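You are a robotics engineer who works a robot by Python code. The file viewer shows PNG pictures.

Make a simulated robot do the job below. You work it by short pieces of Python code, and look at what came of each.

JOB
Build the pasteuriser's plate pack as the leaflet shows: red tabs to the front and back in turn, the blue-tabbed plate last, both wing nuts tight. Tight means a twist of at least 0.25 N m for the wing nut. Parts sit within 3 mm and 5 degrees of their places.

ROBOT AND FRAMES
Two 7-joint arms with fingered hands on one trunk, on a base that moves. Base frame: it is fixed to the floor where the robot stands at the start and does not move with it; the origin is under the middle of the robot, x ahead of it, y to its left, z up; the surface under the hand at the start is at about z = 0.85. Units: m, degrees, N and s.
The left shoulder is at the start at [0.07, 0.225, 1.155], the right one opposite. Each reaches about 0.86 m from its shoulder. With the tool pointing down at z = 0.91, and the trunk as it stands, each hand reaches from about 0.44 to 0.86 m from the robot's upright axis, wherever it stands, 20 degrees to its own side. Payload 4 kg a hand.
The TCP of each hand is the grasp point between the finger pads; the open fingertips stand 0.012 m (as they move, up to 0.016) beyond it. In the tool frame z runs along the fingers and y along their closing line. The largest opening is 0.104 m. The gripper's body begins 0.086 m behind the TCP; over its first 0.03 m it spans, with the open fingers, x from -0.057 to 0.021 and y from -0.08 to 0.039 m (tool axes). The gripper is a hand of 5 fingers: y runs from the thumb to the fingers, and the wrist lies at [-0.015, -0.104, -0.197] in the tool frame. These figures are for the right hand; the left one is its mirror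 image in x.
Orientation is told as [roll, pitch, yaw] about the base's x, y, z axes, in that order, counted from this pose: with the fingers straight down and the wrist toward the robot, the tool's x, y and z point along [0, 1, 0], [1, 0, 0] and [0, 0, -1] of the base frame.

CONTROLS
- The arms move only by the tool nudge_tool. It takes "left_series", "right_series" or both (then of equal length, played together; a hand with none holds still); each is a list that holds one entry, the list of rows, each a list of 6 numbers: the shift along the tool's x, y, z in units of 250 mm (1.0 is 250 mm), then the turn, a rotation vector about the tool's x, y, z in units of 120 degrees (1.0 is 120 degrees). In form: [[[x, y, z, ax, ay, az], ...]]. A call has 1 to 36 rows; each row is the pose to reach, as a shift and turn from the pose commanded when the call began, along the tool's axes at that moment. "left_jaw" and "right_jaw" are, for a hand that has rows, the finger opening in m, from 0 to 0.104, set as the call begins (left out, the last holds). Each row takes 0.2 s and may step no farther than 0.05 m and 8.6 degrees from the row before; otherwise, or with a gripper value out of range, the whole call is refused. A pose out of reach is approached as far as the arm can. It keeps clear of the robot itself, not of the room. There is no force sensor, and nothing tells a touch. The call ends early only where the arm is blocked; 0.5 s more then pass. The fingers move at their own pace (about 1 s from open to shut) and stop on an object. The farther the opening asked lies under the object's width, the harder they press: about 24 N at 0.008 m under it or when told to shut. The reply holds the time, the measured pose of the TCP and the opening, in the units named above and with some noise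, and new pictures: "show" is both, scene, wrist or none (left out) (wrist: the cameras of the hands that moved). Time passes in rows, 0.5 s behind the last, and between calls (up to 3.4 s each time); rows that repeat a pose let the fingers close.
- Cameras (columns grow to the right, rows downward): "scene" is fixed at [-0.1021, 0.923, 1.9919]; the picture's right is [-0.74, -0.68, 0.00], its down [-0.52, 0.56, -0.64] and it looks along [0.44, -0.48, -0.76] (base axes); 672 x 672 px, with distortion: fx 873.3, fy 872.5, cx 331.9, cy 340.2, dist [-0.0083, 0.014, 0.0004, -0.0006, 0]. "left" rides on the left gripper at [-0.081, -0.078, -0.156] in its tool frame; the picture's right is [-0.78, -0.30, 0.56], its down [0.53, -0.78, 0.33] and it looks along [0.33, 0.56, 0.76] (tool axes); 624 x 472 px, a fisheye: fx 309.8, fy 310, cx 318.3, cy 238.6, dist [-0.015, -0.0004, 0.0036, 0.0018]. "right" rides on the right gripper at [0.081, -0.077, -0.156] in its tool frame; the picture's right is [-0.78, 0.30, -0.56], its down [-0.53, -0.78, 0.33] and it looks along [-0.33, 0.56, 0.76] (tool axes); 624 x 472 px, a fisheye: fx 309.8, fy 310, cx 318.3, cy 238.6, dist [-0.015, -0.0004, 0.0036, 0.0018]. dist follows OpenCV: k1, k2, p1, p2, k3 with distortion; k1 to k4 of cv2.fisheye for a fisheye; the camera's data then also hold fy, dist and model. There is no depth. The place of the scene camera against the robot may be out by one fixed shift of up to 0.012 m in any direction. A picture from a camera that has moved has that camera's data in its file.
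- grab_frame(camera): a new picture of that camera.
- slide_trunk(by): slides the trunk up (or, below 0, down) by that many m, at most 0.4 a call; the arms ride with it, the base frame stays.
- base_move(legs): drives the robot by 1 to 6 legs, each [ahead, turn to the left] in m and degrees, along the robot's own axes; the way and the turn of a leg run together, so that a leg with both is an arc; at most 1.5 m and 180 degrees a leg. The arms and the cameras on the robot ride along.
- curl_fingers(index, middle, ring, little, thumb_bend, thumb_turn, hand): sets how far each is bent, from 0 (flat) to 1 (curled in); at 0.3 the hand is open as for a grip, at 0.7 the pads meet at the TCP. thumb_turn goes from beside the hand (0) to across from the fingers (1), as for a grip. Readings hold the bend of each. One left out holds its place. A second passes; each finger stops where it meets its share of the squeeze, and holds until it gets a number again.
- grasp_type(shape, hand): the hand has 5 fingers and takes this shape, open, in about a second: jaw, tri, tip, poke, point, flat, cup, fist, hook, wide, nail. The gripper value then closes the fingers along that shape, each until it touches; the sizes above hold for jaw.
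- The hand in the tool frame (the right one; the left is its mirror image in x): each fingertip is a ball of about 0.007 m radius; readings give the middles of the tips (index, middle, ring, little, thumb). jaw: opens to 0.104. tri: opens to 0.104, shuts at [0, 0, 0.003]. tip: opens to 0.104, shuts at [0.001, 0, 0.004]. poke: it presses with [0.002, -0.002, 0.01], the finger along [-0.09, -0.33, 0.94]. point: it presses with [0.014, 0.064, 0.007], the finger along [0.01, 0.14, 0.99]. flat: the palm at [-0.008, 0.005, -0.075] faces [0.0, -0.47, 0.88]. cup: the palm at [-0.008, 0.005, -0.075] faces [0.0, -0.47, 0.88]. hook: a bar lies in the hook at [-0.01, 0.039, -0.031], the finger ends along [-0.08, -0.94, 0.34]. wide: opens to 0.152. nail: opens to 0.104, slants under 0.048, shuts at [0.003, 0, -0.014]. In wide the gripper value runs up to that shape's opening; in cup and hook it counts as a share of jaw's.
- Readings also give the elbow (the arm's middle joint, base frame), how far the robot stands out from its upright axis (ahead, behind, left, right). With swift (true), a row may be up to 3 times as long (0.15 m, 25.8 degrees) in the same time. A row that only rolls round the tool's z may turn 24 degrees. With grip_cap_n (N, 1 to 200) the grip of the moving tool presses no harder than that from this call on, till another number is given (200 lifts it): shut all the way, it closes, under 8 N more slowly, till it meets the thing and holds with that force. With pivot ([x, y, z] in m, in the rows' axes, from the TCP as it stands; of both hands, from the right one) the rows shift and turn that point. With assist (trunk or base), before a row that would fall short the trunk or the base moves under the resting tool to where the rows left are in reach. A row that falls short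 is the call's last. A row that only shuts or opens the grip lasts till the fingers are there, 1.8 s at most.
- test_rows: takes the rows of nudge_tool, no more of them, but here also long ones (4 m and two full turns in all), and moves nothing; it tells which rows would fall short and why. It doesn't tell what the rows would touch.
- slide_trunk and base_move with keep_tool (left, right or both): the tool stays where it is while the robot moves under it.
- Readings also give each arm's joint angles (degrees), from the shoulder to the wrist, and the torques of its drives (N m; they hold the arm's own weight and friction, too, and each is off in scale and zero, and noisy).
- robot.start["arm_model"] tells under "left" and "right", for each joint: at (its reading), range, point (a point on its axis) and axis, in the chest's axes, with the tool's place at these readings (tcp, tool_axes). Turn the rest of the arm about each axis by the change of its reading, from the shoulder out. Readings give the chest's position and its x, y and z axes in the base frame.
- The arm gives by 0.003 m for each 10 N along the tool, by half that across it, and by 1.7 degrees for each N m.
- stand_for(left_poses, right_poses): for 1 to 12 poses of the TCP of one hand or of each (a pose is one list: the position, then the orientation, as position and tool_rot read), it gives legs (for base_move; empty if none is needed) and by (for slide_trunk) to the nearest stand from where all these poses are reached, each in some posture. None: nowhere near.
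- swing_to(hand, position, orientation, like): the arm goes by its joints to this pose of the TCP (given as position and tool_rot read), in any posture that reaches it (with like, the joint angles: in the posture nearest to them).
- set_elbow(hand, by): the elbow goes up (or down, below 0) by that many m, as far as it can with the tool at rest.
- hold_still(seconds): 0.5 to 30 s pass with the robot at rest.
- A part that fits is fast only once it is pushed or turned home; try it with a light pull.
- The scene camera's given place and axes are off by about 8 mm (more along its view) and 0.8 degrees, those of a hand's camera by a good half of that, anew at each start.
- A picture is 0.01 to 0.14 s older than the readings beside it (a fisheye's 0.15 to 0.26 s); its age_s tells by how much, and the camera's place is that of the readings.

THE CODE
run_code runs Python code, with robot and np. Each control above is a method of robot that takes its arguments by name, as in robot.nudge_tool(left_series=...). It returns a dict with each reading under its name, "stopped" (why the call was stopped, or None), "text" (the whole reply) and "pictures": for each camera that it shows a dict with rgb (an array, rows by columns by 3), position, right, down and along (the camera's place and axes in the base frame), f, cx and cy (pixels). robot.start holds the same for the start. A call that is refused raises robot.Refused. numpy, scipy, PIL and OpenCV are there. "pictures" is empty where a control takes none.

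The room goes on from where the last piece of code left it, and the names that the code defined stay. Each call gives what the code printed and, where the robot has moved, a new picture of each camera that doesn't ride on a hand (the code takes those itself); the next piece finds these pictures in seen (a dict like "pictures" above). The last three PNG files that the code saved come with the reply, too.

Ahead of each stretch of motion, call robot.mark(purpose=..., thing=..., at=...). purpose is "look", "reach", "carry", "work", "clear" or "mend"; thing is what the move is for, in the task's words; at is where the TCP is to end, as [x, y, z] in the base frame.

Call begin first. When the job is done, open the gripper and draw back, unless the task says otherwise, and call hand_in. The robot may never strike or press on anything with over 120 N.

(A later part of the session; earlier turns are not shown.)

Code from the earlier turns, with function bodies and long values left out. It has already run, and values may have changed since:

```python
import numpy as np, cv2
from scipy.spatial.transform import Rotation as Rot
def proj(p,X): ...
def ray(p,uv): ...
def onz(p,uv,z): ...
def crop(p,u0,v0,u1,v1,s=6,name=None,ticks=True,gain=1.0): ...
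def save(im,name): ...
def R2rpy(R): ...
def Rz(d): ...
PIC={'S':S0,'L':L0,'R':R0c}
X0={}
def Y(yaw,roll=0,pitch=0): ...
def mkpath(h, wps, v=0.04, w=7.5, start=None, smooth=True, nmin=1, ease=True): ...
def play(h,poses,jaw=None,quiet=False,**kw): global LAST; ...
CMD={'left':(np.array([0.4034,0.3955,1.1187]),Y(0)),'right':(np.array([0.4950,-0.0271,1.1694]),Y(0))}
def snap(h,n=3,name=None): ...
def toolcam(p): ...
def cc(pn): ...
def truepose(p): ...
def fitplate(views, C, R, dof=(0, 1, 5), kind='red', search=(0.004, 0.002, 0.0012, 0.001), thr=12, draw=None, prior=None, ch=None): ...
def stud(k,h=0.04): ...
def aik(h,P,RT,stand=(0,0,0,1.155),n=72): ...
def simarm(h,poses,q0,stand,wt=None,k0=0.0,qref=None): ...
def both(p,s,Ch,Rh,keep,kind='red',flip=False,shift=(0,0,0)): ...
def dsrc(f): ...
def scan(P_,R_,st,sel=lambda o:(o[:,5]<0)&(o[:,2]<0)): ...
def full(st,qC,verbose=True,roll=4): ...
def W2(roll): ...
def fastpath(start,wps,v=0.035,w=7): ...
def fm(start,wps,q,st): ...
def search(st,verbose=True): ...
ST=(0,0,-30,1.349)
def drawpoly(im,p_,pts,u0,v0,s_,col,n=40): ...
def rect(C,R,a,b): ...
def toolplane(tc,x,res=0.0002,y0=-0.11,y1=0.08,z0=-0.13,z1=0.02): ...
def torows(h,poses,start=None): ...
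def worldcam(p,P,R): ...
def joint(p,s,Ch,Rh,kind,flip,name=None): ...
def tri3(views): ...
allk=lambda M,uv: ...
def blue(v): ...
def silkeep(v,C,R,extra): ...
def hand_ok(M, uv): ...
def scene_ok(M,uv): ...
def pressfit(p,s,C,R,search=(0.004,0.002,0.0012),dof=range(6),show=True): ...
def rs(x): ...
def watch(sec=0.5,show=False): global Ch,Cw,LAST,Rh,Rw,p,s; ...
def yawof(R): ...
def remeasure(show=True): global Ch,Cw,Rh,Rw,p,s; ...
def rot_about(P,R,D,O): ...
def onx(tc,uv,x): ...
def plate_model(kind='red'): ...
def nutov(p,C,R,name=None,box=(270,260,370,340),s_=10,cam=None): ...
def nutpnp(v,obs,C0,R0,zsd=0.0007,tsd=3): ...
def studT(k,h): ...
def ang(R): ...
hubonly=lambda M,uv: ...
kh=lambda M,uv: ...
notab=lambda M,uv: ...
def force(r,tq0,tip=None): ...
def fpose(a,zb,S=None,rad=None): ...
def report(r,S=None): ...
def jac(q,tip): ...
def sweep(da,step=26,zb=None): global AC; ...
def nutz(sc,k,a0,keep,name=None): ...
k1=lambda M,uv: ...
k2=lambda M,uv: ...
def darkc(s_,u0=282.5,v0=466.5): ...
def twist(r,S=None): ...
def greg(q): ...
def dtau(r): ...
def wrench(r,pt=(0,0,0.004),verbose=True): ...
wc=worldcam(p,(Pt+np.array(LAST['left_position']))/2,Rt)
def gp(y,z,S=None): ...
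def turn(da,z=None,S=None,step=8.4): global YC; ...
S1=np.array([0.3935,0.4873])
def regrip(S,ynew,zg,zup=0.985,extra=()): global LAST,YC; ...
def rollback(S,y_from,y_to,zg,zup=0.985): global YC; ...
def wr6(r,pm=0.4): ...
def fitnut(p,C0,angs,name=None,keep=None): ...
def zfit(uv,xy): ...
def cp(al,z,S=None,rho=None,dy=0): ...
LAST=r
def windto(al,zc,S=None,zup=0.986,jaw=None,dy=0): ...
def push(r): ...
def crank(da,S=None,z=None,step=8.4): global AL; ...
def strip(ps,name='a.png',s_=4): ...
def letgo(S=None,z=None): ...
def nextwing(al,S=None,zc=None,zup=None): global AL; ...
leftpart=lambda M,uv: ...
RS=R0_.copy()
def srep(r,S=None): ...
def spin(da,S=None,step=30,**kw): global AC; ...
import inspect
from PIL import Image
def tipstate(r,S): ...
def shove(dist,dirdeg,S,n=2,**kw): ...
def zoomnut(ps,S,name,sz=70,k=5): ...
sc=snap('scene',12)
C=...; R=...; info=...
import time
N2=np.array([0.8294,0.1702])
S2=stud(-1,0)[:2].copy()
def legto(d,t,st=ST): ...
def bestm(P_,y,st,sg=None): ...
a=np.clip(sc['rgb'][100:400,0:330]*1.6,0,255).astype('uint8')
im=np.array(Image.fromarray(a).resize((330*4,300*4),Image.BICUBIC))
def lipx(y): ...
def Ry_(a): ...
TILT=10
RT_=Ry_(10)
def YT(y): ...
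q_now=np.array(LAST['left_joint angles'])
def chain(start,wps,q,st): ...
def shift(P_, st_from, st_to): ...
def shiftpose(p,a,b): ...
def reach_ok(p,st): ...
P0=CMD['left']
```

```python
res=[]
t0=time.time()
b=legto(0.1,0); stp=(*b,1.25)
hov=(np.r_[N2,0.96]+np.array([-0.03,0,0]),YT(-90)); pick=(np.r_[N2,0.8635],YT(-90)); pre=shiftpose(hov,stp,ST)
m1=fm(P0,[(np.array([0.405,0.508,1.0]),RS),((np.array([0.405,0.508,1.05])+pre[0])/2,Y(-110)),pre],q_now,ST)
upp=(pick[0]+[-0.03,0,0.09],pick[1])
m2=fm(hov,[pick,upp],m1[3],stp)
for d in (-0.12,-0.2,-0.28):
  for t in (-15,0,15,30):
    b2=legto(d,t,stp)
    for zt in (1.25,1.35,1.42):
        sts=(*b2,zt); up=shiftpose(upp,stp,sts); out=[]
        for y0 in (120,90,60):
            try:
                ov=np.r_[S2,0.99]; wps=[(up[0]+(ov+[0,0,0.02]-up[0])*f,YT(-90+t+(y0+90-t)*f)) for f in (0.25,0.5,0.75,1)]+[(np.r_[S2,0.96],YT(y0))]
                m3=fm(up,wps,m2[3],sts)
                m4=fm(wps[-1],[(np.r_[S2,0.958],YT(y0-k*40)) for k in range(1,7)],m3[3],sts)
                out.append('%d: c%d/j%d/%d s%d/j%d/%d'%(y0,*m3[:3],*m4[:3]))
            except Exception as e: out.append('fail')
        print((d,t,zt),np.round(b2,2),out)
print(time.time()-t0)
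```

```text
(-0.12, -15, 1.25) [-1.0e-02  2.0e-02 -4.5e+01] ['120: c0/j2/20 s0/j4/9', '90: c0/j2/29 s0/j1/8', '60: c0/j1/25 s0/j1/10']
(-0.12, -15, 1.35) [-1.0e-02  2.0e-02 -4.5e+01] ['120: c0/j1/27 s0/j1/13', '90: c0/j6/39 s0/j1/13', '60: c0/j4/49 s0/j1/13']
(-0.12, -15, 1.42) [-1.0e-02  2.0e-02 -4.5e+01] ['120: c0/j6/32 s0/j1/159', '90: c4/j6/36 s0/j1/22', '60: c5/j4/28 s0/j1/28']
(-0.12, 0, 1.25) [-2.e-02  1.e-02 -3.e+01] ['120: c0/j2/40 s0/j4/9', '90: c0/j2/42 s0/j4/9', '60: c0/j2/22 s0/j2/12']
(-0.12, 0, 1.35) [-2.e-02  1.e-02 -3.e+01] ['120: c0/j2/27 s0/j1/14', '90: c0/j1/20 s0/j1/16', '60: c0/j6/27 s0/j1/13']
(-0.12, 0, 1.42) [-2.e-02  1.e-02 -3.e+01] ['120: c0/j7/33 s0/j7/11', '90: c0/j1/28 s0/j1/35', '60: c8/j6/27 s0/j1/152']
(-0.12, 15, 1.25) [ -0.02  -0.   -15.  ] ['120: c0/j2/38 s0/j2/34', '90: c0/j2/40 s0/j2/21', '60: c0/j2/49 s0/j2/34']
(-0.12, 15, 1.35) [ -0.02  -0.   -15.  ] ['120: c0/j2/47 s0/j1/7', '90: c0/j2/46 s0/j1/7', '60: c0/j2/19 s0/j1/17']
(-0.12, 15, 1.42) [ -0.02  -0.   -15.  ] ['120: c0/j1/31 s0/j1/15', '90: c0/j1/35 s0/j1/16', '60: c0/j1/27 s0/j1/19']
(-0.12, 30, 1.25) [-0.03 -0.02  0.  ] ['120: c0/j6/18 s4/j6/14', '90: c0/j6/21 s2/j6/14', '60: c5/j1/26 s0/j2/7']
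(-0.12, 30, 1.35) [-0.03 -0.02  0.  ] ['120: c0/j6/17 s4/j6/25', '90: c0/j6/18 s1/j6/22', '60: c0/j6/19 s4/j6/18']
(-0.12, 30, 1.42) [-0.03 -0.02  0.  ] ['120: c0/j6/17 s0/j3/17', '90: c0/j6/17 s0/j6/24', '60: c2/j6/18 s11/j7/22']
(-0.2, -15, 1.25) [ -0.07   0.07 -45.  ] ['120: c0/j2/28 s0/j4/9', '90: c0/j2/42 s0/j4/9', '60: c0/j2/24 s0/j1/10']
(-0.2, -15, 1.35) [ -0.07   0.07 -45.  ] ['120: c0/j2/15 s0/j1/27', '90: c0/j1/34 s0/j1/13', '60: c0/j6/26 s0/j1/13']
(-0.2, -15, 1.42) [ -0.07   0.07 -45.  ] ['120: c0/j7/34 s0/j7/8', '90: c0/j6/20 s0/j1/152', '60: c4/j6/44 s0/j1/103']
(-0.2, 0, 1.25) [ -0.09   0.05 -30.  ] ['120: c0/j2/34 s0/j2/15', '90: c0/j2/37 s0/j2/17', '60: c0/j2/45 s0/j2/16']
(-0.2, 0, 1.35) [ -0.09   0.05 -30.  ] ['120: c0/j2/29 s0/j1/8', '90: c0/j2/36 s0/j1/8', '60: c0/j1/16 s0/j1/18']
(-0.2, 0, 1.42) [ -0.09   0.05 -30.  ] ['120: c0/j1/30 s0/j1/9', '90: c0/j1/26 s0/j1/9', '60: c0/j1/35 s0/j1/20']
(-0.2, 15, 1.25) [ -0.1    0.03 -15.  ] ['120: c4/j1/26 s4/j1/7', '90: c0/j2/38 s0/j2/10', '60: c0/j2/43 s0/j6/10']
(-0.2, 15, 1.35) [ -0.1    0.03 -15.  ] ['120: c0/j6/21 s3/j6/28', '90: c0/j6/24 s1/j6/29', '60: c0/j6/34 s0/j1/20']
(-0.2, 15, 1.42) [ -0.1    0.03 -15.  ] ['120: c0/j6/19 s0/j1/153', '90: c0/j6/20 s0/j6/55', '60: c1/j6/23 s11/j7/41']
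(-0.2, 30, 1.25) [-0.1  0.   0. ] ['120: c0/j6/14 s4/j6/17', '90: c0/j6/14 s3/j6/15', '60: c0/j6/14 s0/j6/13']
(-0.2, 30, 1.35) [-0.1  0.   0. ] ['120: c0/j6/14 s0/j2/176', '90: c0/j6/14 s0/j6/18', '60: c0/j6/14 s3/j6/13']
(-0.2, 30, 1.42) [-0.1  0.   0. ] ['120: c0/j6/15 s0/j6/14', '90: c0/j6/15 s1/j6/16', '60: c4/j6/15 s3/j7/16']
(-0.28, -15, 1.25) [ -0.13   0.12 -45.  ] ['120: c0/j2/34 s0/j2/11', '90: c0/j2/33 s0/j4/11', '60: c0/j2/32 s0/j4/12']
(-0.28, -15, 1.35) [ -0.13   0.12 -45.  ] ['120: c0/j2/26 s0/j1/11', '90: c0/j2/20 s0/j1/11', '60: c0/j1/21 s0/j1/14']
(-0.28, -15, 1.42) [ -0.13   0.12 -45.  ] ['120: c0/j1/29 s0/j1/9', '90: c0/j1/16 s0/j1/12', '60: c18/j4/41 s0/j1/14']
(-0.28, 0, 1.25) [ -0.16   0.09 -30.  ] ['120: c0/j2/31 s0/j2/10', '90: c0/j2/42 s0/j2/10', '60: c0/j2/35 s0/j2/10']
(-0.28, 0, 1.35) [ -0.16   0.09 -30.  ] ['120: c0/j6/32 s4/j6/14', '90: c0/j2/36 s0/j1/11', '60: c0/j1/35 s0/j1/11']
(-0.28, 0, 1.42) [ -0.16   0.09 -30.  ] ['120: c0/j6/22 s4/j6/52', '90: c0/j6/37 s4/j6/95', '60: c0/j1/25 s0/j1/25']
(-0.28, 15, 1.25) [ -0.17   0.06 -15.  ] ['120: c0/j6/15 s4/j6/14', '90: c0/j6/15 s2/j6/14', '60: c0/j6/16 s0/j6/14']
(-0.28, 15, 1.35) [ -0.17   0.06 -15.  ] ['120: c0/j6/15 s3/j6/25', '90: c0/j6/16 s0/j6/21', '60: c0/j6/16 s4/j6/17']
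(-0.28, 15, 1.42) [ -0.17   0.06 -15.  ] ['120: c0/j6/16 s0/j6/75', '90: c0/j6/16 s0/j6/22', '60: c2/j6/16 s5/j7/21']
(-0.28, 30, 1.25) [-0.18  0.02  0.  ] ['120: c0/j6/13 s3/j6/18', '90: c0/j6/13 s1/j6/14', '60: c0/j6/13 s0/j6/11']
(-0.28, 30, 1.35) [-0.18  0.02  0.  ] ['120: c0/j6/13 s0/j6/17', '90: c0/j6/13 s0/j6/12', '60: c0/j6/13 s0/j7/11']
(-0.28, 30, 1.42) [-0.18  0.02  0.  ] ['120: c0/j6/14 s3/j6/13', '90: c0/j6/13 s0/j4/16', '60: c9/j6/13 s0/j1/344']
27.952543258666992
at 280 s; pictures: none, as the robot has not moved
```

```python
for (d,t,zp) in [(0.12,-15,1.3),(0.11,-25,1.28),(0.1,-8,1.26)]:
    b=legto(d,t); stp=(*b,zp); pre=shiftpose(hov,stp,ST)
    m1=fm(P0,[(np.array([0.405,0.508,1.0]),RS),((np.array([0.405,0.508,1.05])+pre[0])/2,Y(-110)),pre],q_now,ST)
    m2=fm(hov,[pick,upp],m1[3],stp)
    print((d,t,zp),np.round(b,3),'pick q',m2[3].round(0))
    for zt in (1.40,1.44):
        sts=(*b,zt); up=shiftpose(upp,stp,sts); y0=100
        ov=np.r_[S2,0.99]; wps=[(up[0]+(ov+[0,0,0.02]-up[0])*f,YT(-90+(y0+90)*f)) for f in (0.25,0.5,0.75,1)]+[(np.r_[S2,0.96],YT(y0))]
        m3=fm(up,wps,m2[3],sts)
        ys=np.arange(y0,y0-250,-5); o=simarm('left',[(np.r_[S2,0.958],YT(y)) for y in ys],m3[3],sts)
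        Q=np.array([a[0] for a in o]); print('  trunk',zt)
        for i in range(0,len(ys),4): print('     ',ys[i],Q[i].round(0).astype(int).tolist(),np.round(o[i][1],2), 'step',np.abs(np.diff(Q[i:i+5],axis=0)).max().round(0) if i<len(ys)-1 else '')
```

```text
(0.12, -15, 1.3) [  0.095  -0.073 -45.   ] pick q [-34.  63.  42.  68. 105. -75. -93.]
  trunk 1.4
      100 [-31, -17, 72, 126, -14, -98, 69] [0.14 0.1  1.12] step 4.0
      80 [-40, -21, 68, 129, -8, -83, 59] [0.09 0.1  1.15] step 4.0
      60 [-51, -23, 61, 130, 0, -66, 49] [0.06 0.12 1.2 ] step 5.0
      40 [-64, -22, 54, 128, 9, -48, 39] [0.03 0.15 1.25] step 10.0
      20 [-66, -22, 54, 125, 29, -33, 10] [0.03 0.16 1.26] step 13.0
      0 [-66, -22, 60, 119, 65, -33, -38] [0.03 0.16 1.26] step 10.0
      -20 [-66, -19, 65, 113, 87, -44, -72] [0.04 0.17 1.26] step 6.0
      -40 [-66, -14, 67, 107, 97, -57, -93] [0.05 0.2  1.26] step 4.0
      -60 [-66, -8, 68, 101, 101, -69, -109] [0.07 0.23 1.26] step 4.0
      -80 [-66, -1, 67, 97, 101, -80, -123] [0.1  0.26 1.26] step 3.0
      -100 [-66, 5, 66, 94, 98, -89, -136] [0.13 0.28 1.26] step 3.0
      -120 [-66, 10, 63, 94, 93, -96, -148] [0.15 0.3  1.26] step 3.0
      -140 [-66, 15, 61, 95, 87, -102, -160] [0.17 0.31 1.26] step 3.0
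  trunk 1.44
      100 [-27, -18, 73, 119, -18, -91, 69] [0.14 0.07 1.15] step 4.0
      80 [-35, -23, 68, 122, -12, -76, 58] [0.1  0.08 1.18] step 4.0
      60 [-48, -23, 60, 123, -4, -61, 50] [0.07 0.11 1.22] step 4.0
      40 [-60, -22, 52, 122, 4, -44, 40] [0.04 0.15 1.27] step 7.0
      20 [-66, -17, 47, 118, 18, -27, 22] [0.04 0.18 1.3 ] step 13.0
      0 [-66, -12, 44, 115, 54, -17, -19] [0.06 0.21 1.29] step 20.0
      -20 [-66, -16, 58, 107, 90, -37, -76] [0.05 0.19 1.3 ] step 6.0
      -40 [-66, -11, 61, 101, 100, -51, -98] [0.06 0.21 1.3 ] step 4.0
      -60 [-66, -5, 61, 95, 103, -63, -114] [0.09 0.24 1.3 ] step 4.0
      -80 [-66, 2, 60, 91, 103, -74, -127] [0.11 0.27 1.3 ] step 3.0
      -100 [-66, 8, 58, 88, 99, -82, -140] [0.14 0.29 1.3 ] step 3.0
      -120 [-66, 14, 56, 88, 95, -89, -151] [0.17 0.3  1.3 ] step 3.0
      -140 [-66, 18, 53, 89, 88, -94, -162] [0.19 0.32 1.3 ] step 3.0
(0.11, -25, 1.28) [  0.08   -0.074 -55.   ] pick q [-44.  55.  65.  64.  99. -84. -96.]
  trunk 1.4
      100 [-27, -19, 88, 121, -11, -95, 63] [0.15 0.07 1.12] step 4.0
      80 [-34, -23, 84, 124, -4, -81, 52] [0.12 0.08 1.14] step 5.0
      60 [-49, -23, 73, 125, 6, -64, 46] [0.08 0.12 1.19] step 6.0
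      40 [-66, -23, 58, 123, 13, -44, 43] [0.05 0.16 1.26] step 11.0
      20 [-66, -23, 59, 119, 37, -30, 8] [0.05 0.16 1.26] step 14.0
      0 [-66, -23, 65, 113, 74, -32, -43] [0.05 0.16 1.27] step 10.0
      -20 [-66, -23, 70, 106, 94, -45, -77] [0.05 0.16 1.27] step 6.0
      -40 [-66, -19, 73, 99, 102, -59, -98] [0.07 0.18 1.27] step 4.0
      -60 [-66, -13, 74, 93, 105, -72, -114] [0.09 0.21 1.26] step 4.0
      -80 [-66, -6, 73, 88, 103, -83, -127] [0.12 0.23 1.26] step 3.0
      -100 [-66, -1, 72, 85, 99, -92, -141] [0.15 0.25 1.26] step 3.0
      -120 [-66, 4, 70, 85, 93, -99, -153] [0.17 0.27 1.26] step 3.0
      -140 [-66, 8, 68, 87, 85, -104, -166] [0.19 0.27 1.26] step 3.0
  trunk 1.44
      100 [-22, -19, 89, 115, -15, -88, 63] [0.16 0.05 1.15] step 4.0
      80 [-30, -23, 85, 118, -8, -74, 52] [0.13 0.06 1.17] step 5.0
      60 [-45, -23, 73, 119, 2, -59, 46] [0.09 0.11 1.21] step 5.0
      40 [-64, -23, 56, 116, 8, -40, 44] [0.05 0.16 1.29] step 9.0
      20 [-66, -22, 52, 113, 27, -24, 18] [0.05 0.16 1.3 ] step 21.0
      0 [-66, -20, 52, 108, 75, -20, -40] [0.06 0.17 1.3 ] step 17.0
      -20 [-66, -21, 64, 100, 98, -39, -82] [0.06 0.17 1.3 ] step 6.0
      -40 [-66, -16, 66, 93, 106, -53, -103] [0.08 0.2  1.3 ] step 4.0
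      -60 [-66, -10, 67, 87, 107, -66, -119] [0.1  0.22 1.3 ] step 4.0
      -80 [-66, -3, 66, 82, 105, -77, -132] [0.13 0.24 1.3 ] step 3.0
      -100 [-66, 2, 65, 79, 101, -86, -145] [0.16 0.26 1.3 ] step 3.0
      -120 [-66, 7, 62, 79, 95, -92, -157] [0.19 0.27 1.3 ] step 3.0
      -140 [-66, 11, 60, 81, 87, -97, -169] [0.2  0.28 1.3 ] step 3.0
(0.1, -8, 1.26) [  0.083  -0.056 -38.   ] pick q [-20.  83.   9.  68. 126. -63. -92.]
  trunk 1.4
      100 [-42, -2, 48, 128, -8, -108, 90] [0.11 0.21 1.15] step 4.0
      80 [-52, -3, 42, 132, -7, -93, 82] [0.07 0.23 1.19] step 5.0
      60 [-63, -3, 38, 133, -6, -76, 75] [0.05 0.25 1.24] step 6.0
      40 [-66, -7, 39, 133, -3, -56, 57] [0.03 0.24 1.25] step 9.0
      20 [-66, -12, 45, 130, 13, -39, 26] [0.01 0.21 1.25] step 12.0
      0 [-66, -12, 49, 126, 45, -31, -16] [0.01 0.21 1.26] step 13.0
      -20 [-66, -12, 57, 120, 76, -41, -59] [0.01 0.22 1.26] step 7.0
      -40 [-66, -7, 60, 114, 90, -52, -84] [0.03 0.24 1.26] step 5.0
      -60 [-66, -1, 61, 109, 96, -64, -101] [0.05 0.27 1.26] step 4.0
      -80 [-66, 6, 60, 104, 99, -74, -115] [0.08 0.3  1.26] step 3.0
      -100 [-66, 13, 58, 101, 98, -84, -128] [0.11 0.33 1.26] step 3.0
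      -120 [-66, 19, 56, 100, 95, -91, -140] [0.14 0.35 1.27] step 3.0
      -140 [-66, 25, 53, 101, 90, -96, -151] [0.16 0.36 1.27] step 3.0
  trunk 1.44
      100 [-39, -5, 47, 121, -12, -101, 89] [0.11 0.19 1.18] step 4.0
      80 [-49, -5, 41, 125, -11, -87, 82] [0.08 0.21 1.21] step 4.0
      60 [-59, -4, 36, 126, -11, -71, 75] [0.05 0.24 1.25] step 5.0
      40 [-66, -2, 33, 126, -10, -53, 66] [0.04 0.26 1.29] step 7.0
      20 [-66, -6, 37, 123, 1, -34, 42] [0.03 0.24 1.29] step 9.0
      0 [-66, -2, 38, 120, 26, -20, 9] [0.04 0.26 1.29] step 13.0
      -20 [-66, 14, 34, 121, 69, -1, -29] [0.11 0.32 1.3 ] step 66.0
      -40 [-66, 8, 41, 112, -68, 26, 86] [0.09 0.31 1.29] step 15.0
      -60 [-66, 2, 54, 103, -81, 57, 74] [0.06 0.28 1.3 ] step 4.0
      -80 [-66, 9, 53, 98, -80, 68, 60] [0.09 0.31 1.3 ] step 3.0
      -100 [-66, 16, 51, 95, -81, 76, 48] [0.12 0.34 1.3 ] step 3.0
      -120 [-66, 23, 48, 94, -84, 83, 37] [0.15 0.36 1.31] step 3.0
      -140 [-66, 29, 44, 95, -88, 88, 26] [0.18 0.37 1.31] step 3.0
at 280 s; pictures: none, as the robot has not moved
```

```python
def window(Sxy,st,tilt=True,mm=8,j6min=28):
    ys=np.arange(180,-241,-15); ok=[]
    sols=[]
    for y in ys:
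        o=aik('left',np.r_[Sxy,0.958],YT(y) if tilt else Y(y),st,24)
        if o is None or len(o)==0: sols.append(np.zeros((0,11))); continue
        sols.append(o[(o[:,5]<-j6min)&(o[:,7]>=mm)])
    # longest chain with small joint changes
    L=[np.ones(len(s),int) for s in sols]; best=(0,0)
    for i in range(1,len(ys)):
        if len(sols[i]) and len(sols[i-1]):
            D=np.abs(sols[i][:,None,:7]-sols[i-1][None,:,:7]).max(2)
            L[i]=np.where(D<32,L[i-1][None,:]+1,1).max(1)
        if len(L[i]) and L[i].max()>best[0]: best=(L[i].max(),ys[i])
    return (best[1]+15*(best[0]-1),best[1])
t0=time.time()
print('left stud as done',window(S1,(0,0,-30,1.349),False))
for zt in (1.25,1.35,1.43):
    print('trunk',zt)
    for yr in (0.7,0.6,0.5,0.4,0.3,0.2):
        print('  yr',yr,['%.1f:%4d..%4d'%(xr,*window(np.array([xr,yr]),(0,0,0,zt))) for xr in (0.0,0.1,0.2,0.3,0.4,0.5,0.6)])
print(time.time()-t0)
```

```text
left stud as done (np.int64(180), np.int64(-120))
trunk 1.25
  yr 0.7 ['0.0: 180.. -30', '0.1: 180.. -45', '0.2: 180..-105', '0.3: 180.. -75', '0.4: 150.. -60', '0.5: 105.. -30', '0.6:  60..   0']
  yr 0.6 ['0.0: -30..-240', '0.1: -45..-240', '0.2: 180..   0', '0.3: 180..-120', '0.4: 180..-105', '0.5: 150.. -90', '0.6:  90.. -45']
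  yr 0.5 ['0.0:   0..-195', '0.1: -15..-210', '0.2: -45..-240', '0.3:  15..-150', '0.4: 180.. -45', '0.5: 180..-135', '0.6: 120.. -75']
  yr 0.4 ['0.0: -30..-135', '0.1: -75..-150', '0.2: -60..-210', '0.3: -45..-180', '0.4:  45..-150', '0.5: 150..-165', '0.6: 135..-120']
  yr 0.3 ['0.0: -15..   0', '0.1: -15..   0', '0.2: -15..   0', '0.3: -90..-195', '0.4: -45..-195', '0.5: 120..-180', '0.6: 135..-150']
  yr 0.2 ['0.0: -15..   0', '0.1: -15..   0', '0.2: -15..   0', '0.3:-120..-240', '0.4: -60..-225', '0.5: 105..-195', '0.6: 120..-165']
trunk 1.35
  yr 0.7 ['0.0: 180.. -75', '0.1: 180.. -90', '0.2: 180.. -90', '0.3: 180.. -75', '0.4: 135.. -45', '0.5: 105.. -30', '0.6:  45..  30']
  yr 0.6 ['0.0: 180.. -60', '0.1: 180..-105', '0.2: 180..-120', '0.3: 180..-120', '0.4: 180..-120', '0.5: 135.. -75', '0.6:  75.. -30']
  yr 0.5 ['0.0:   0..-225', '0.1:  30..-240', '0.2: 120..-150', '0.3: 180..-150', '0.4: 180..-150', '0.5: 165..-120', '0.6: 105.. -60']
  yr 0.4 ['0.0: -30..-180', '0.1: -15..-195', '0.2: -30..-210', '0.3:   0..-180', '0.4: 105..-180', '0.5: 150..-150', '0.6: 120..-105']
  yr 0.3 ['0.0: -60.. -90', '0.1: -15..   0', '0.2: -90..-195', '0.3: -60..-210', '0.4:  90..-195', '0.5: 120..-180', '0.6: 120..-120']
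  yr 0.2 ['0.0: -15..   0', '0.1: -15..   0', '0.2:-135..-240', '0.3: -75..-240', '0.4:  75..-210', '0.5: 120..-195', '0.6: 120..-135']
trunk 1.43
  yr 0.7 ['0.0: 180.. -60', '0.1: 180.. -75', '0.2: 180.. -75', '0.3: 165.. -45', '0.4: 120.. -30', '0.5:  75..   0', '0.6: -15..   0']
  yr 0.6 ['0.0: 180.. -90', '0.1: 180..-105', '0.2: 180..-120', '0.3: 180..-120', '0.4: 165.. -90', '0.5: 105.. -45', '0.6:  60.. -15']
  yr 0.5 ['0.0: 180.. -90', '0.1: 180..-135', '0.2: 180..-150', '0.3: 180..-150', '0.4: 180..-135', '0.5: 135.. -90', '0.6:  90.. -45']
  yr 0.4 ['0.0:-120..-195', '0.1: -30..-180', '0.2: 120..-180', '0.3: 105..-180', '0.4: 135..-165', '0.5: 180..-135', '0.6:  90.. -75']
  yr 0.3 ['0.0:  90.. -45', '0.1: -60..-240', '0.2:   0..-240', '0.3:  90..-210', '0.4: 105..-180', '0.5: 135..-165', '0.6: 105..-105']
  yr 0.2 ['0.0:  60.. -90', '0.1:  90.. -75', '0.2: -45..-240', '0.3:  75..-240', '0.4:  75..-210', '0.5: 120..-180', '0.6:  90..-120']
11.032665014266968
at 280 s; pictures: none, as the robot has not moved
```

```python
b=legto(0.1,0); stp=(*b,1.26)
hov=(np.array([0.79,0.20,0.975]),YT(-88)); pre=shiftpose(hov,stp,ST); print(pre[0])
Pc=CMD['left'][0]; Pb=Pc+np.array([-0.016,-0.0095,0.0005])
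ps=[(Pc+(Pb-Pc)*0.55,RS),(Pb,RS),(Pb+[0,0,0.008],RS),(Pb+[0,0,0.022],RS)]
st_=ps[-1]
ps2=mkpath('left',[(Pb+[0.02,-0.012,0.05],Y(-143)),(np.array([0.57,0.38,1.045]),Y(-115)@Ry_(5)),pre],0.042,7.5,start=st_)
ps+=ps2; print(len(ps))
print(robot.test_rows(left_series=[torows('left',ps)])['text'])
o=simarm('left',ps,q_now,ST)
for a,p_ in zip(o,ps): print(p_[0].round(3),a[0].round(0),np.round(a[1],2))
```

```text
[0.70339746 0.25       1.064     ]
16
every row is in reach
left fingertips at the last pose, as now bent (base frame): [[0.705, 0.218, 1.06], [0.703, 0.254, 1.112], [0.718, 0.258, 1.123], [0.729, 0.259, 1.132], [0.703, 0.278, 1.061]]
[0.414 0.517 0.96 ] [ -51.   60.   46.   66.   88. -110. -161.] [0.23 0.47 1.24]
[0.407 0.513 0.96 ] [ -53.   59.   47.   69.   88. -110. -160.] [0.22 0.47 1.24]
[0.407 0.513 0.968] [ -54.   59.   49.   70.   88. -111. -160.] [0.21 0.47 1.24]
[0.407 0.513 0.982] [ -55.   59.   52.   72.   89. -113. -159.] [0.21 0.47 1.25]
[0.417 0.507 1.   ] [ -55.   60.   54.   72.   90. -115. -155.] [0.22 0.47 1.25]
[0.445 0.488 1.019] [ -52.   62.   55.   71.   95. -115. -146.] [0.23 0.47 1.25]
[0.475 0.464 1.028] [ -48.   64.   53.   70.   99. -113. -138.] [0.25 0.47 1.25]
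[0.504 0.439 1.034] [ -43.   67.   49.   70.  102. -110. -131.] [0.27 0.46 1.26]
[0.533 0.413 1.039] [ -39.   69.   44.   69.  106. -106. -124.] [0.28 0.46 1.26]
[0.562 0.387 1.044] [ -34.   72.   37.   69.  110. -100. -118.] [0.3  0.45 1.27]
[0.591 0.361 1.049] [ -29.   75.   31.   69.  114.  -94. -111.] [0.31 0.45 1.27]
[0.619 0.334 1.053] [ -23.   78.   21.   69.  118.  -86. -106.] [0.33 0.44 1.29]
[0.647 0.307 1.057] [ -11.   83.    3.   69.  124.  -77. -101.] [0.35 0.44 1.31]
[0.675 0.279 1.061] [ 13.  82. -18.  69. 122. -72. -94.] [0.36 0.43 1.3 ]
[0.694 0.26  1.063] [ 19.  78. -19.  69. 115. -71. -87.] [0.37 0.42 1.28]
[0.703 0.25  1.064] [ 22.  76. -20.  69. 112. -71. -84.] [0.38 0.41 1.28]
at 280 s; pictures: scene
```

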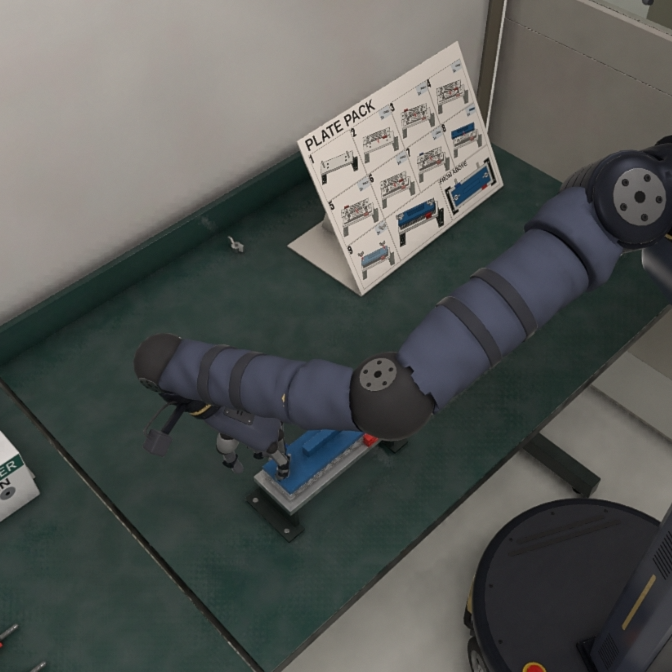

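```python
robot.mark(purpose='clear',thing='wing nut on the left stud',at=[float(a) for a in pre[0].round(3)])
r=play('left',ps,quiet=True); print(r['time'],r['left_position'],r['left_tool_rot'],r['left_joint angles'],r['left_elbow'],r['stopped'])
robot.mark(purpose='reach',thing='second wing nut',at=[0.829,0.170,0.864])
if not r['stopped']:
    r=robot.grasp_type(shape='tri',hand='left'); LAST=r; print(r['left_fingertips'],r['stopped'])
sc=snap('scene',6); PIC['S10']=sc
Image.fromarray(np.clip(sc['rgb'],0,255).astype('uint8')).resize((1344,1344),Image.LANCZOS).save('sc.png')
u=proj(sc,stud(0,0.03)[None])[0].astype(int); save(crop(sc,u[0]-85,u[1]-65,u[0]+85,u[1]+75,7),'pack.png')
```

```text
284.1 [0.704, 0.2503, 1.0628] [9.7, 0.0, -87.9] [20.1, 72.8, -13.3, 68.5, 106.7, -74.1, -82.7] [0.3728, 0.4066, 1.2637] None
[[-0.0074, 0.0553, 0.0042], [0.0085, 0.053, 0.0042], [0.0249, -0.0071, -0.0555], [0.0369, -0.008, -0.0625], [0.0002, -0.0595, 0.0015]] None
at 285 s; pictures: scene, sc.png, pack.png
```

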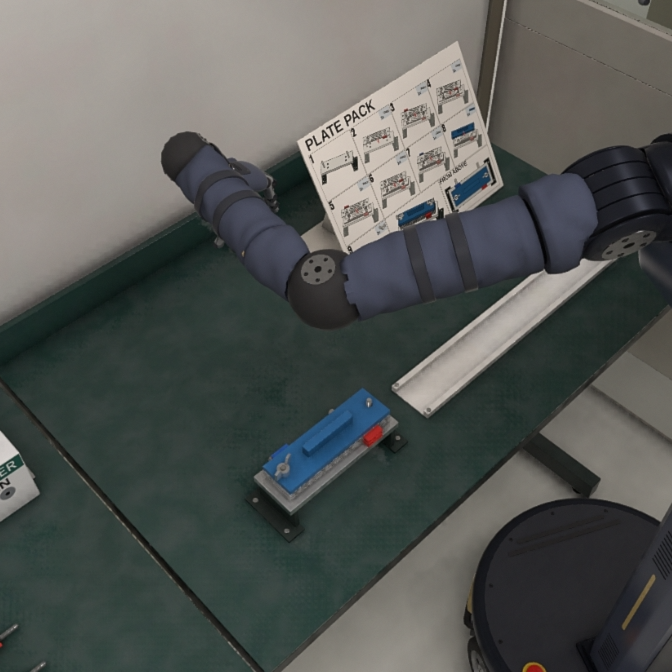

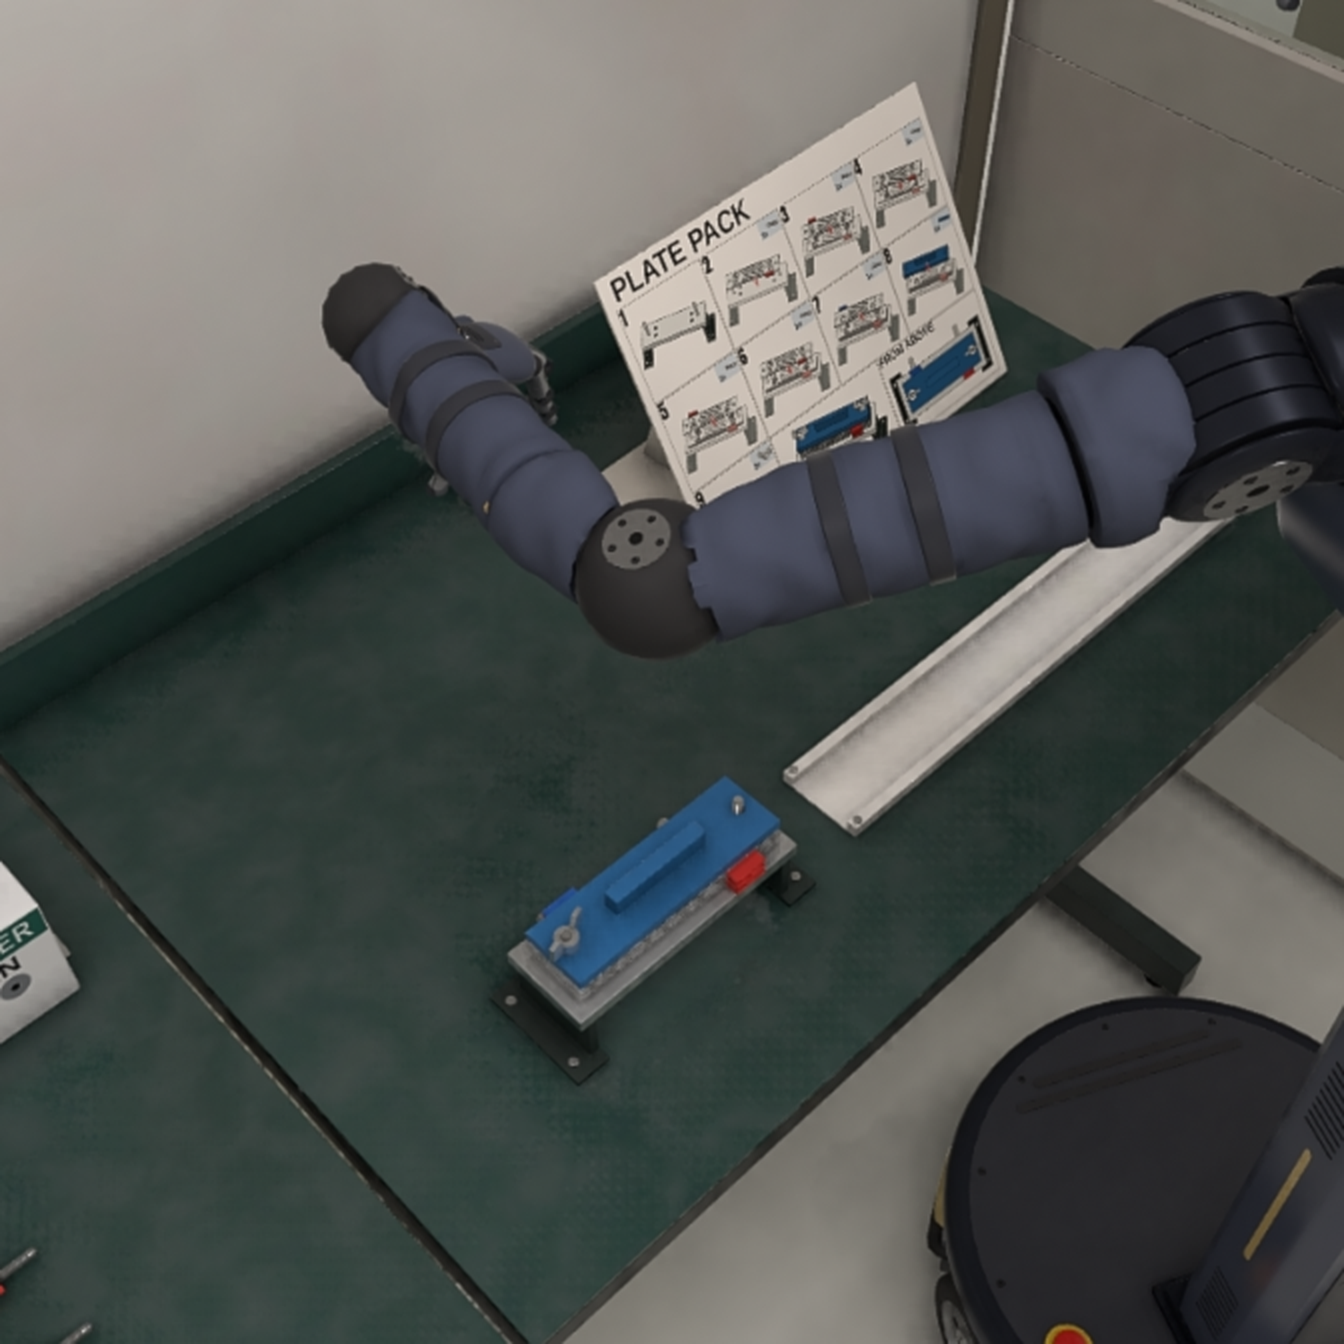

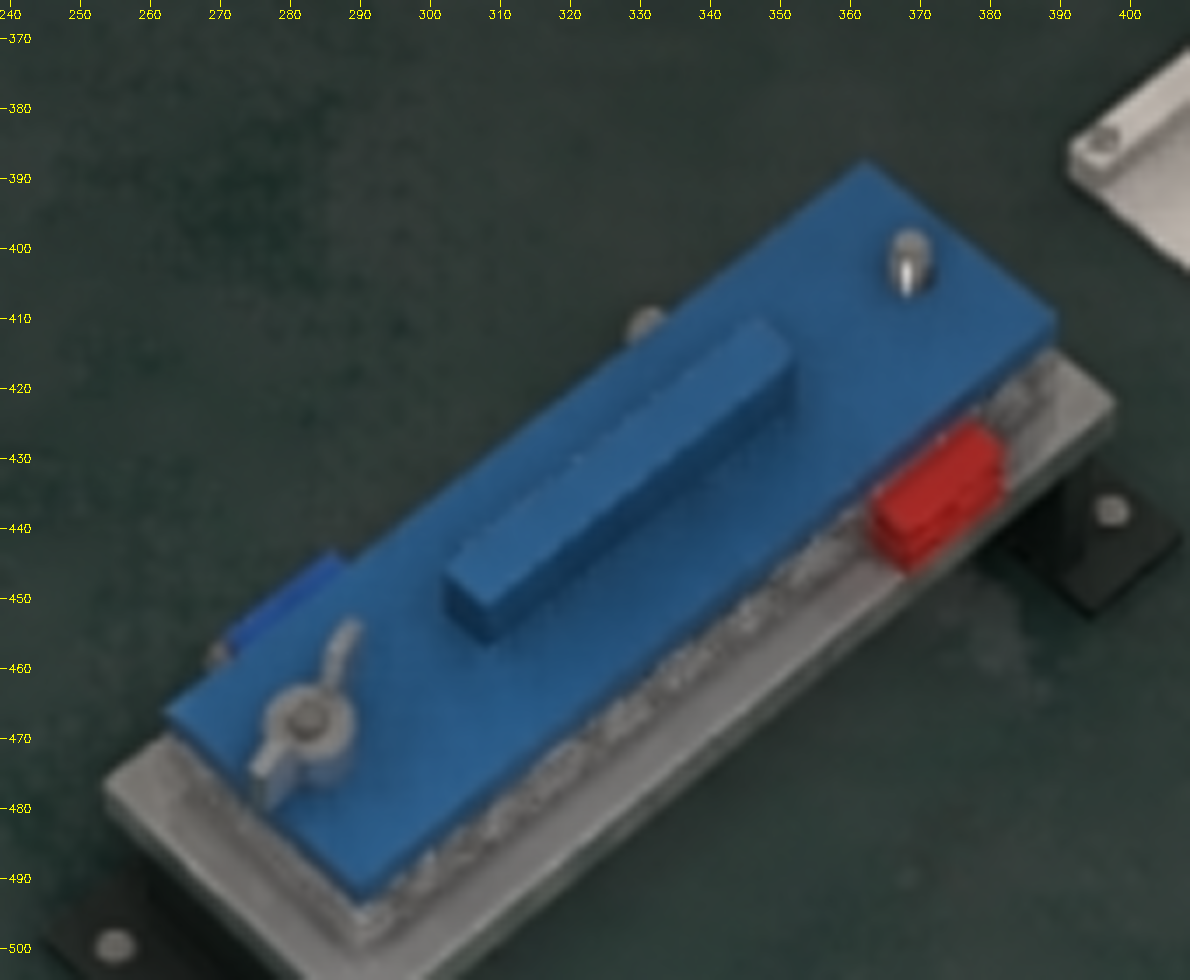

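```python
allp=lambda M,uv: np.ones(len(M),bool)
def nutscene(sc,k,angs,keep=allp):
    b=None
    for a in angs:
        try: C,R,info=fitplate([(sc,keep)],stud(k,0.042-0.0142),Rz(a),dof=(2,5),kind='nut',search=(0.002,0.0012,0.0008),thr=6)
        except Exception: continue
        s_=info['n']/(info['med']+0.3)
        if b is None or s_>b[0]: b=(s_,C,R,info)
    print('foot vs tip mm',round((b[1][2]-stud(k,0.042)[2])*1000,2),'wings',round(ang(b[2]),1),b[3]['n'],b[3]['med']); return b
bb=nutscene(sc,1,range(80,140,10))
old=ST
r=robot.base_move(legs=[[0.1,0]]); LAST=r; print(r['time'],r['robot x, y, heading'] if 'robot x, y, heading' in r else [k for k in r],r['left_position'],r['stopped'])
if not r['stopped']:
    r=robot.slide_trunk(by=-0.089); LAST=r
print(r['text'])
```

```text
foot vs tip mm -7.37 wings 126.1 29 0.16
286.9 [0.0901, -0.0513, -30.0] [0.7953, 0.1972, 1.0623] None
time: 288.5
left_position: [0.7932, 0.2, 0.9757]
left_tool_rot: [9.9, 0.0, -88.1]
left_finger_gap: 0.1021
left_shape: tri
left_bend: [0.3, 0.3, 0.95, 0.96, 0.32, 0.97]
left_fingertips: [[-0.0079, 0.0592, 0.0029], [0.0091, 0.0592, 0.0043], [0.0249, -0.0071, -0.0555], [0.0369, -0.008, -0.0625], [0.0005, -0.0603, 0.0021]]
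left_joint angles: [20.5, 73.2, -13.8, 68.6, 107.2, -73.9, -82.7]
left_joint torques: [5.16, 20.2, 9.15, 3.25, 0.52, 0.19, -0.13]
left_elbow: [0.4662, 0.3541, 1.1733]
right_position: [0.5045, -0.3215, 1.2759]
right_tool_rot: [-0.1, 0.0, -30.0]
right_finger_gap: 0.1035
right_shape: jaw
right_bend: [0.3, 0.3, 0.3, 0.3, 0.3, 0.97]
right_fingertips: [[0.0059, 0.0579, 0.0034], [-0.0109, 0.059, 0.0038], [-0.0274, 0.0585, -0.0002], [-0.043, 0.0566, -0.0188], [0.0, -0.0592, 0.0018]]
right_joint angles: [97.9, 17.7, -59.1, 103.8, 65.7, -115.1, 73.0]
right_joint torques: [13.49, 0.99, 7.75, -1.06, -0.96, 0.33, -0.01]
right_elbow: [0.2685, -0.5106, 1.3159]
trunk travel left (down, up): [-0.756, 0.184]
robot x, y, heading: [0.0898, -0.0511, -30.0]
stands out: [0.571, 0.27, 0.708, 0.379]
chest position: [0.0877, -0.0498, 1.2604]
chest axes: [[0.8664, -0.4993, 0.0], [0.4993, 0.8664, -0.0001], [0.0, 0.0001, 1.0]]
at 289 s; pictures: scene
```

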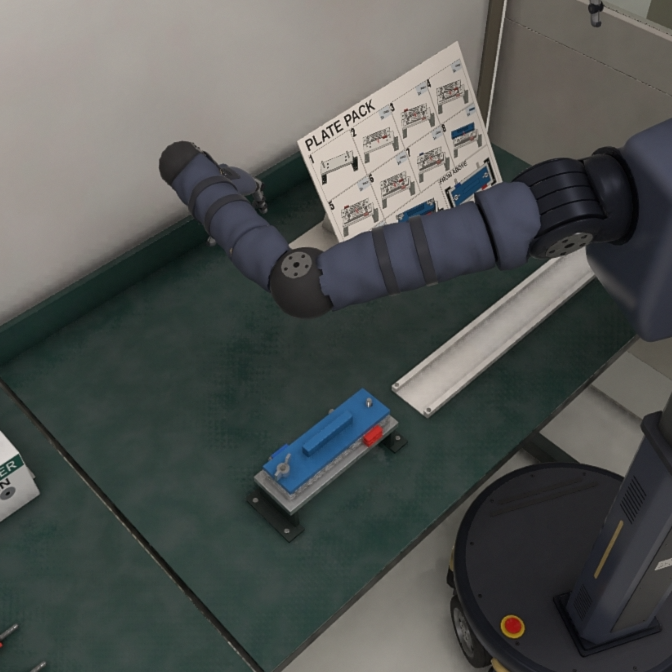

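```python
new=(0.0897,-0.0511,-30.0,1.260)
for h in ('left','right'): CMD[h]=shiftpose(CMD[h],ST,new)
ST=new; print(CMD['left'][0],CMD['right'][0])
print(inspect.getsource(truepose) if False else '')
p=snap('left',6,'N2a'); Pt,Rt=truepose(p); print(Pt,R2rpy(Rt))
tc=toolcam(p); C0=Rt.T@(np.r_[N2,0.8504]-Pt)
im=np.array(Image.fromarray(np.clip(p['rgb']*1.4,0,255).astype('uint8')).resize((1248,944),Image.LANCZOS))
def dots(im,pts,col,s_=2):
    for a in proj(tc,(np.array(pts)-Pt)@Rt): cv2.circle(im,(int((a[0]+0.5)*s_),int((a[1]+0.5)*s_)),2,col,-1)
dots(im,[[lipx(y),y,0.8504] for y in np.arange(-0.05,0.4,0.02)],(255,0,0)); dots(im,[[lipx(y),y,0.9204] for y in np.arange(-0.05,0.4,0.02)],(255,255,0))
save(im,'hl.png')
u=proj(tc,C0[None])[0].astype(int); print(u)
nutov(p,C0,Rt.T@Rz(0.4),'ov.png',box=(u[0]-40,u[1]-40,u[0]+40,u[1]+40))
```

```text
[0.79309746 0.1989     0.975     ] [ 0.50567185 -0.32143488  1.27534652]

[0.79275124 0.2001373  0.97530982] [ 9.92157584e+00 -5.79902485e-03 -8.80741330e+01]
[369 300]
at 289 s; pictures: hl.png, ov.png
```

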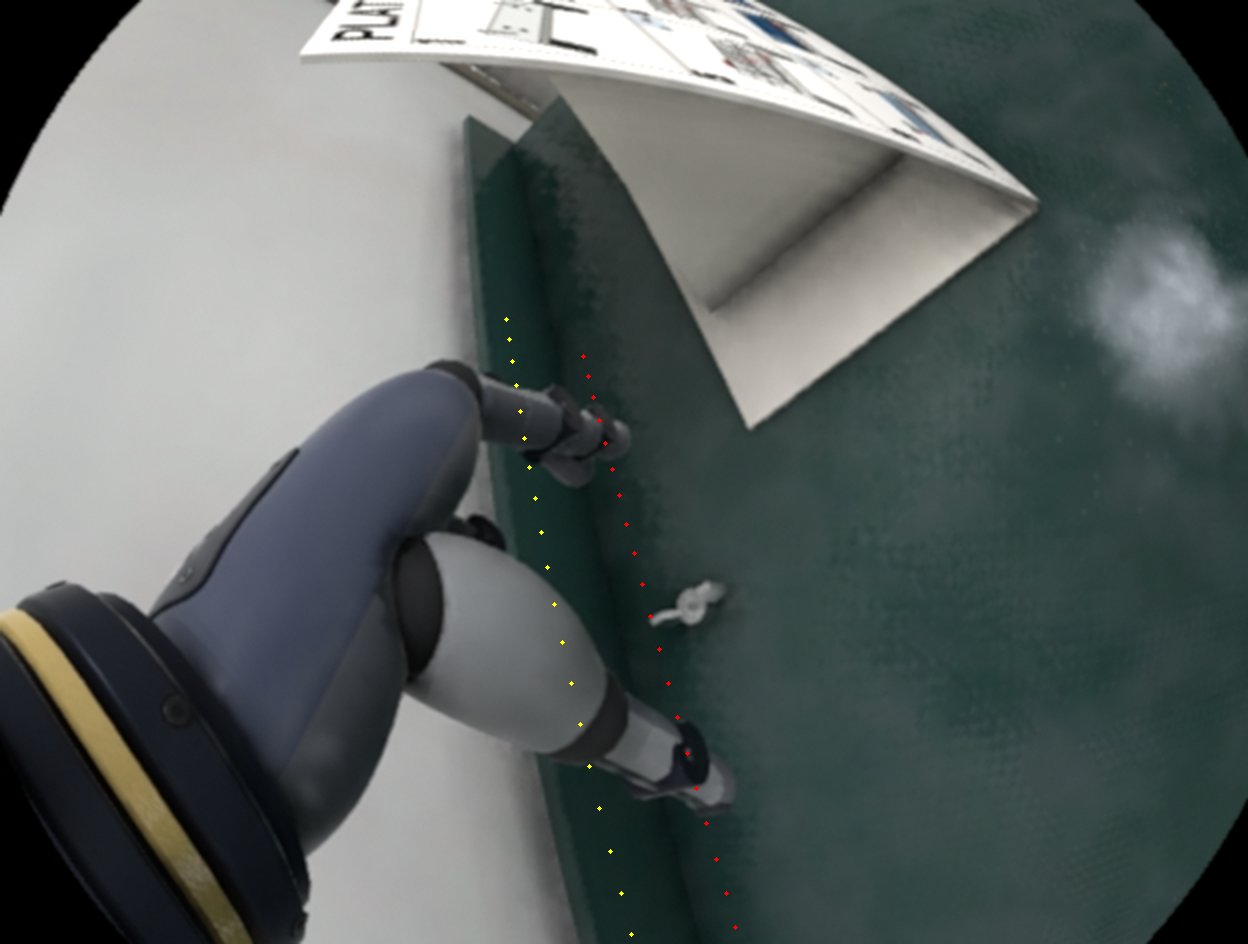

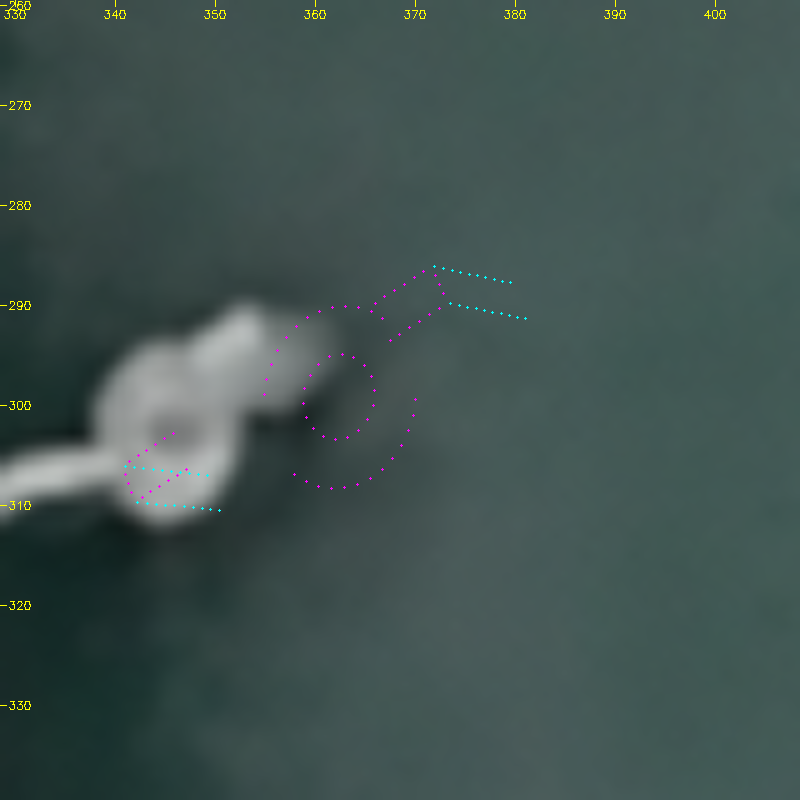

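```python
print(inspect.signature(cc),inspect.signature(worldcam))
sc0=cc(PIC['S7']) if False else None
scc=cc(sc)
print(np.round(scc['position'],4),np.round(sc['position'],4))
print('N2 by corrected scene',onz(scc,(236.1,244.7),0.863).round(4))
bb=nutscene(scc,1,range(80,140,10))
hub=ray(tc,np.array([[345.3,302.5]])) if False else None
wc=worldcam(p); print('N2 by hand cam',onz(wc,(345.3,302.5),0.8629).round(4))
X0=onz(wc,(345.3,302.5),0.8629)[0]; X0[2]=0.8504
C,R,info=fitplate([(wc,allp)],X0,Rz(0.4),dof=(0,1,5),kind='nut',search=(0.002,0.0012,0.0007),thr=5); print(C.round(4),ang(R),info['n'],info['med'])
N2=C[:2].copy()
nutov(p,Rt.T@(C-Pt),Rt.T@R,'ov.png',box=(310,265,390,345))
for px in [(281.5,200),(301,270),(344,450)]: print('lip foot',onz(wc,px,0.8504).round(3))
for px in [(243,180),(277,400),(294,460)]: print('lip top',onz(wc,px,0.9204).round(3))
```

```text
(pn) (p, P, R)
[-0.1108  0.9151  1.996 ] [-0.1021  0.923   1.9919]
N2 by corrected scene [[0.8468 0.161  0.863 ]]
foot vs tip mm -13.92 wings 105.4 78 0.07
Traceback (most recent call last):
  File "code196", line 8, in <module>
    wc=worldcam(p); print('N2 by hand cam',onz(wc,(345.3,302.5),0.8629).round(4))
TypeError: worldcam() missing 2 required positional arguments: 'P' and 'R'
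at 289 s; pictures: none, as the robot has not moved
```

```python
wc=worldcam(p,Pt,Rt); print('N2 by hand cam',onz(wc,(345.3,302.5),0.8629).round(4))
X0=onz(wc,(345.3,302.5),0.8629)[0]; X0[2]=0.8504
C,R,info=fitplate([(wc,allp)],X0,Rz(0.4),dof=(0,1,5),kind='nut',search=(0.002,0.0012,0.0007),thr=5); print(C.round(4),ang(R),info['n'],info['med'])
N2=C[:2].copy()
nutov(p,Rt.T@(C-Pt),Rt.T@R,'ov.png',box=(310,265,390,345))
for px in [(281.5,200),(301,270),(344,450)]: print('lip foot',onz(wc,px,0.8504).round(3))
for px in [(243,180),(277,400),(294,460)]: print('lip top',onz(wc,px,0.9204).round(3))
C_,R_,info=fitplate([(cc(PIC['S9']),allp)],np.array([0.8468,0.161,0.8504]),Rz(0.4),dof=(0,1,5),kind='nut',search=(0.002,0.0012,0.0007),thr=5); print('scene',C_.round(4),ang(R_),info['n'],info['med'])
pick=(np.r_[N2,0.8635],YT(-90)); print(reach_ok(pick,ST))
print(robot.test_rows(left_series=[torows('left',mkpath('left',[(np.r_[N2,0.89],YT(-90)),pick]))])['text'])
```

```text
N2 by hand cam [[0.8494 0.1634 0.8629]]
[0.8496 0.1633 0.8504] 1.4278035638205644 63 0.1
lip foot [[ 0.901 -0.029  0.85 ]]
lip foot [[0.903 0.089 0.85 ]]
lip foot [[0.922 0.31  0.85 ]]
lip top [[ 0.899 -0.034  0.92 ]]
lip top [[0.921 0.24  0.92 ]]
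lip top [[0.921 0.301 0.92 ]]
scene [0.8471 0.1616 0.8504] -0.056664194892887466 73 0.07
0.6220475875845907
every row is in reach
left fingertips at the last pose, as now bent (base frame): [[0.84, 0.104, 0.859], [0.857, 0.104, 0.861], [0.863, 0.17, 0.921], [0.874, 0.171, 0.93], [0.848, 0.223, 0.861]]
at 289 s; pictures: scene, ov.png
```

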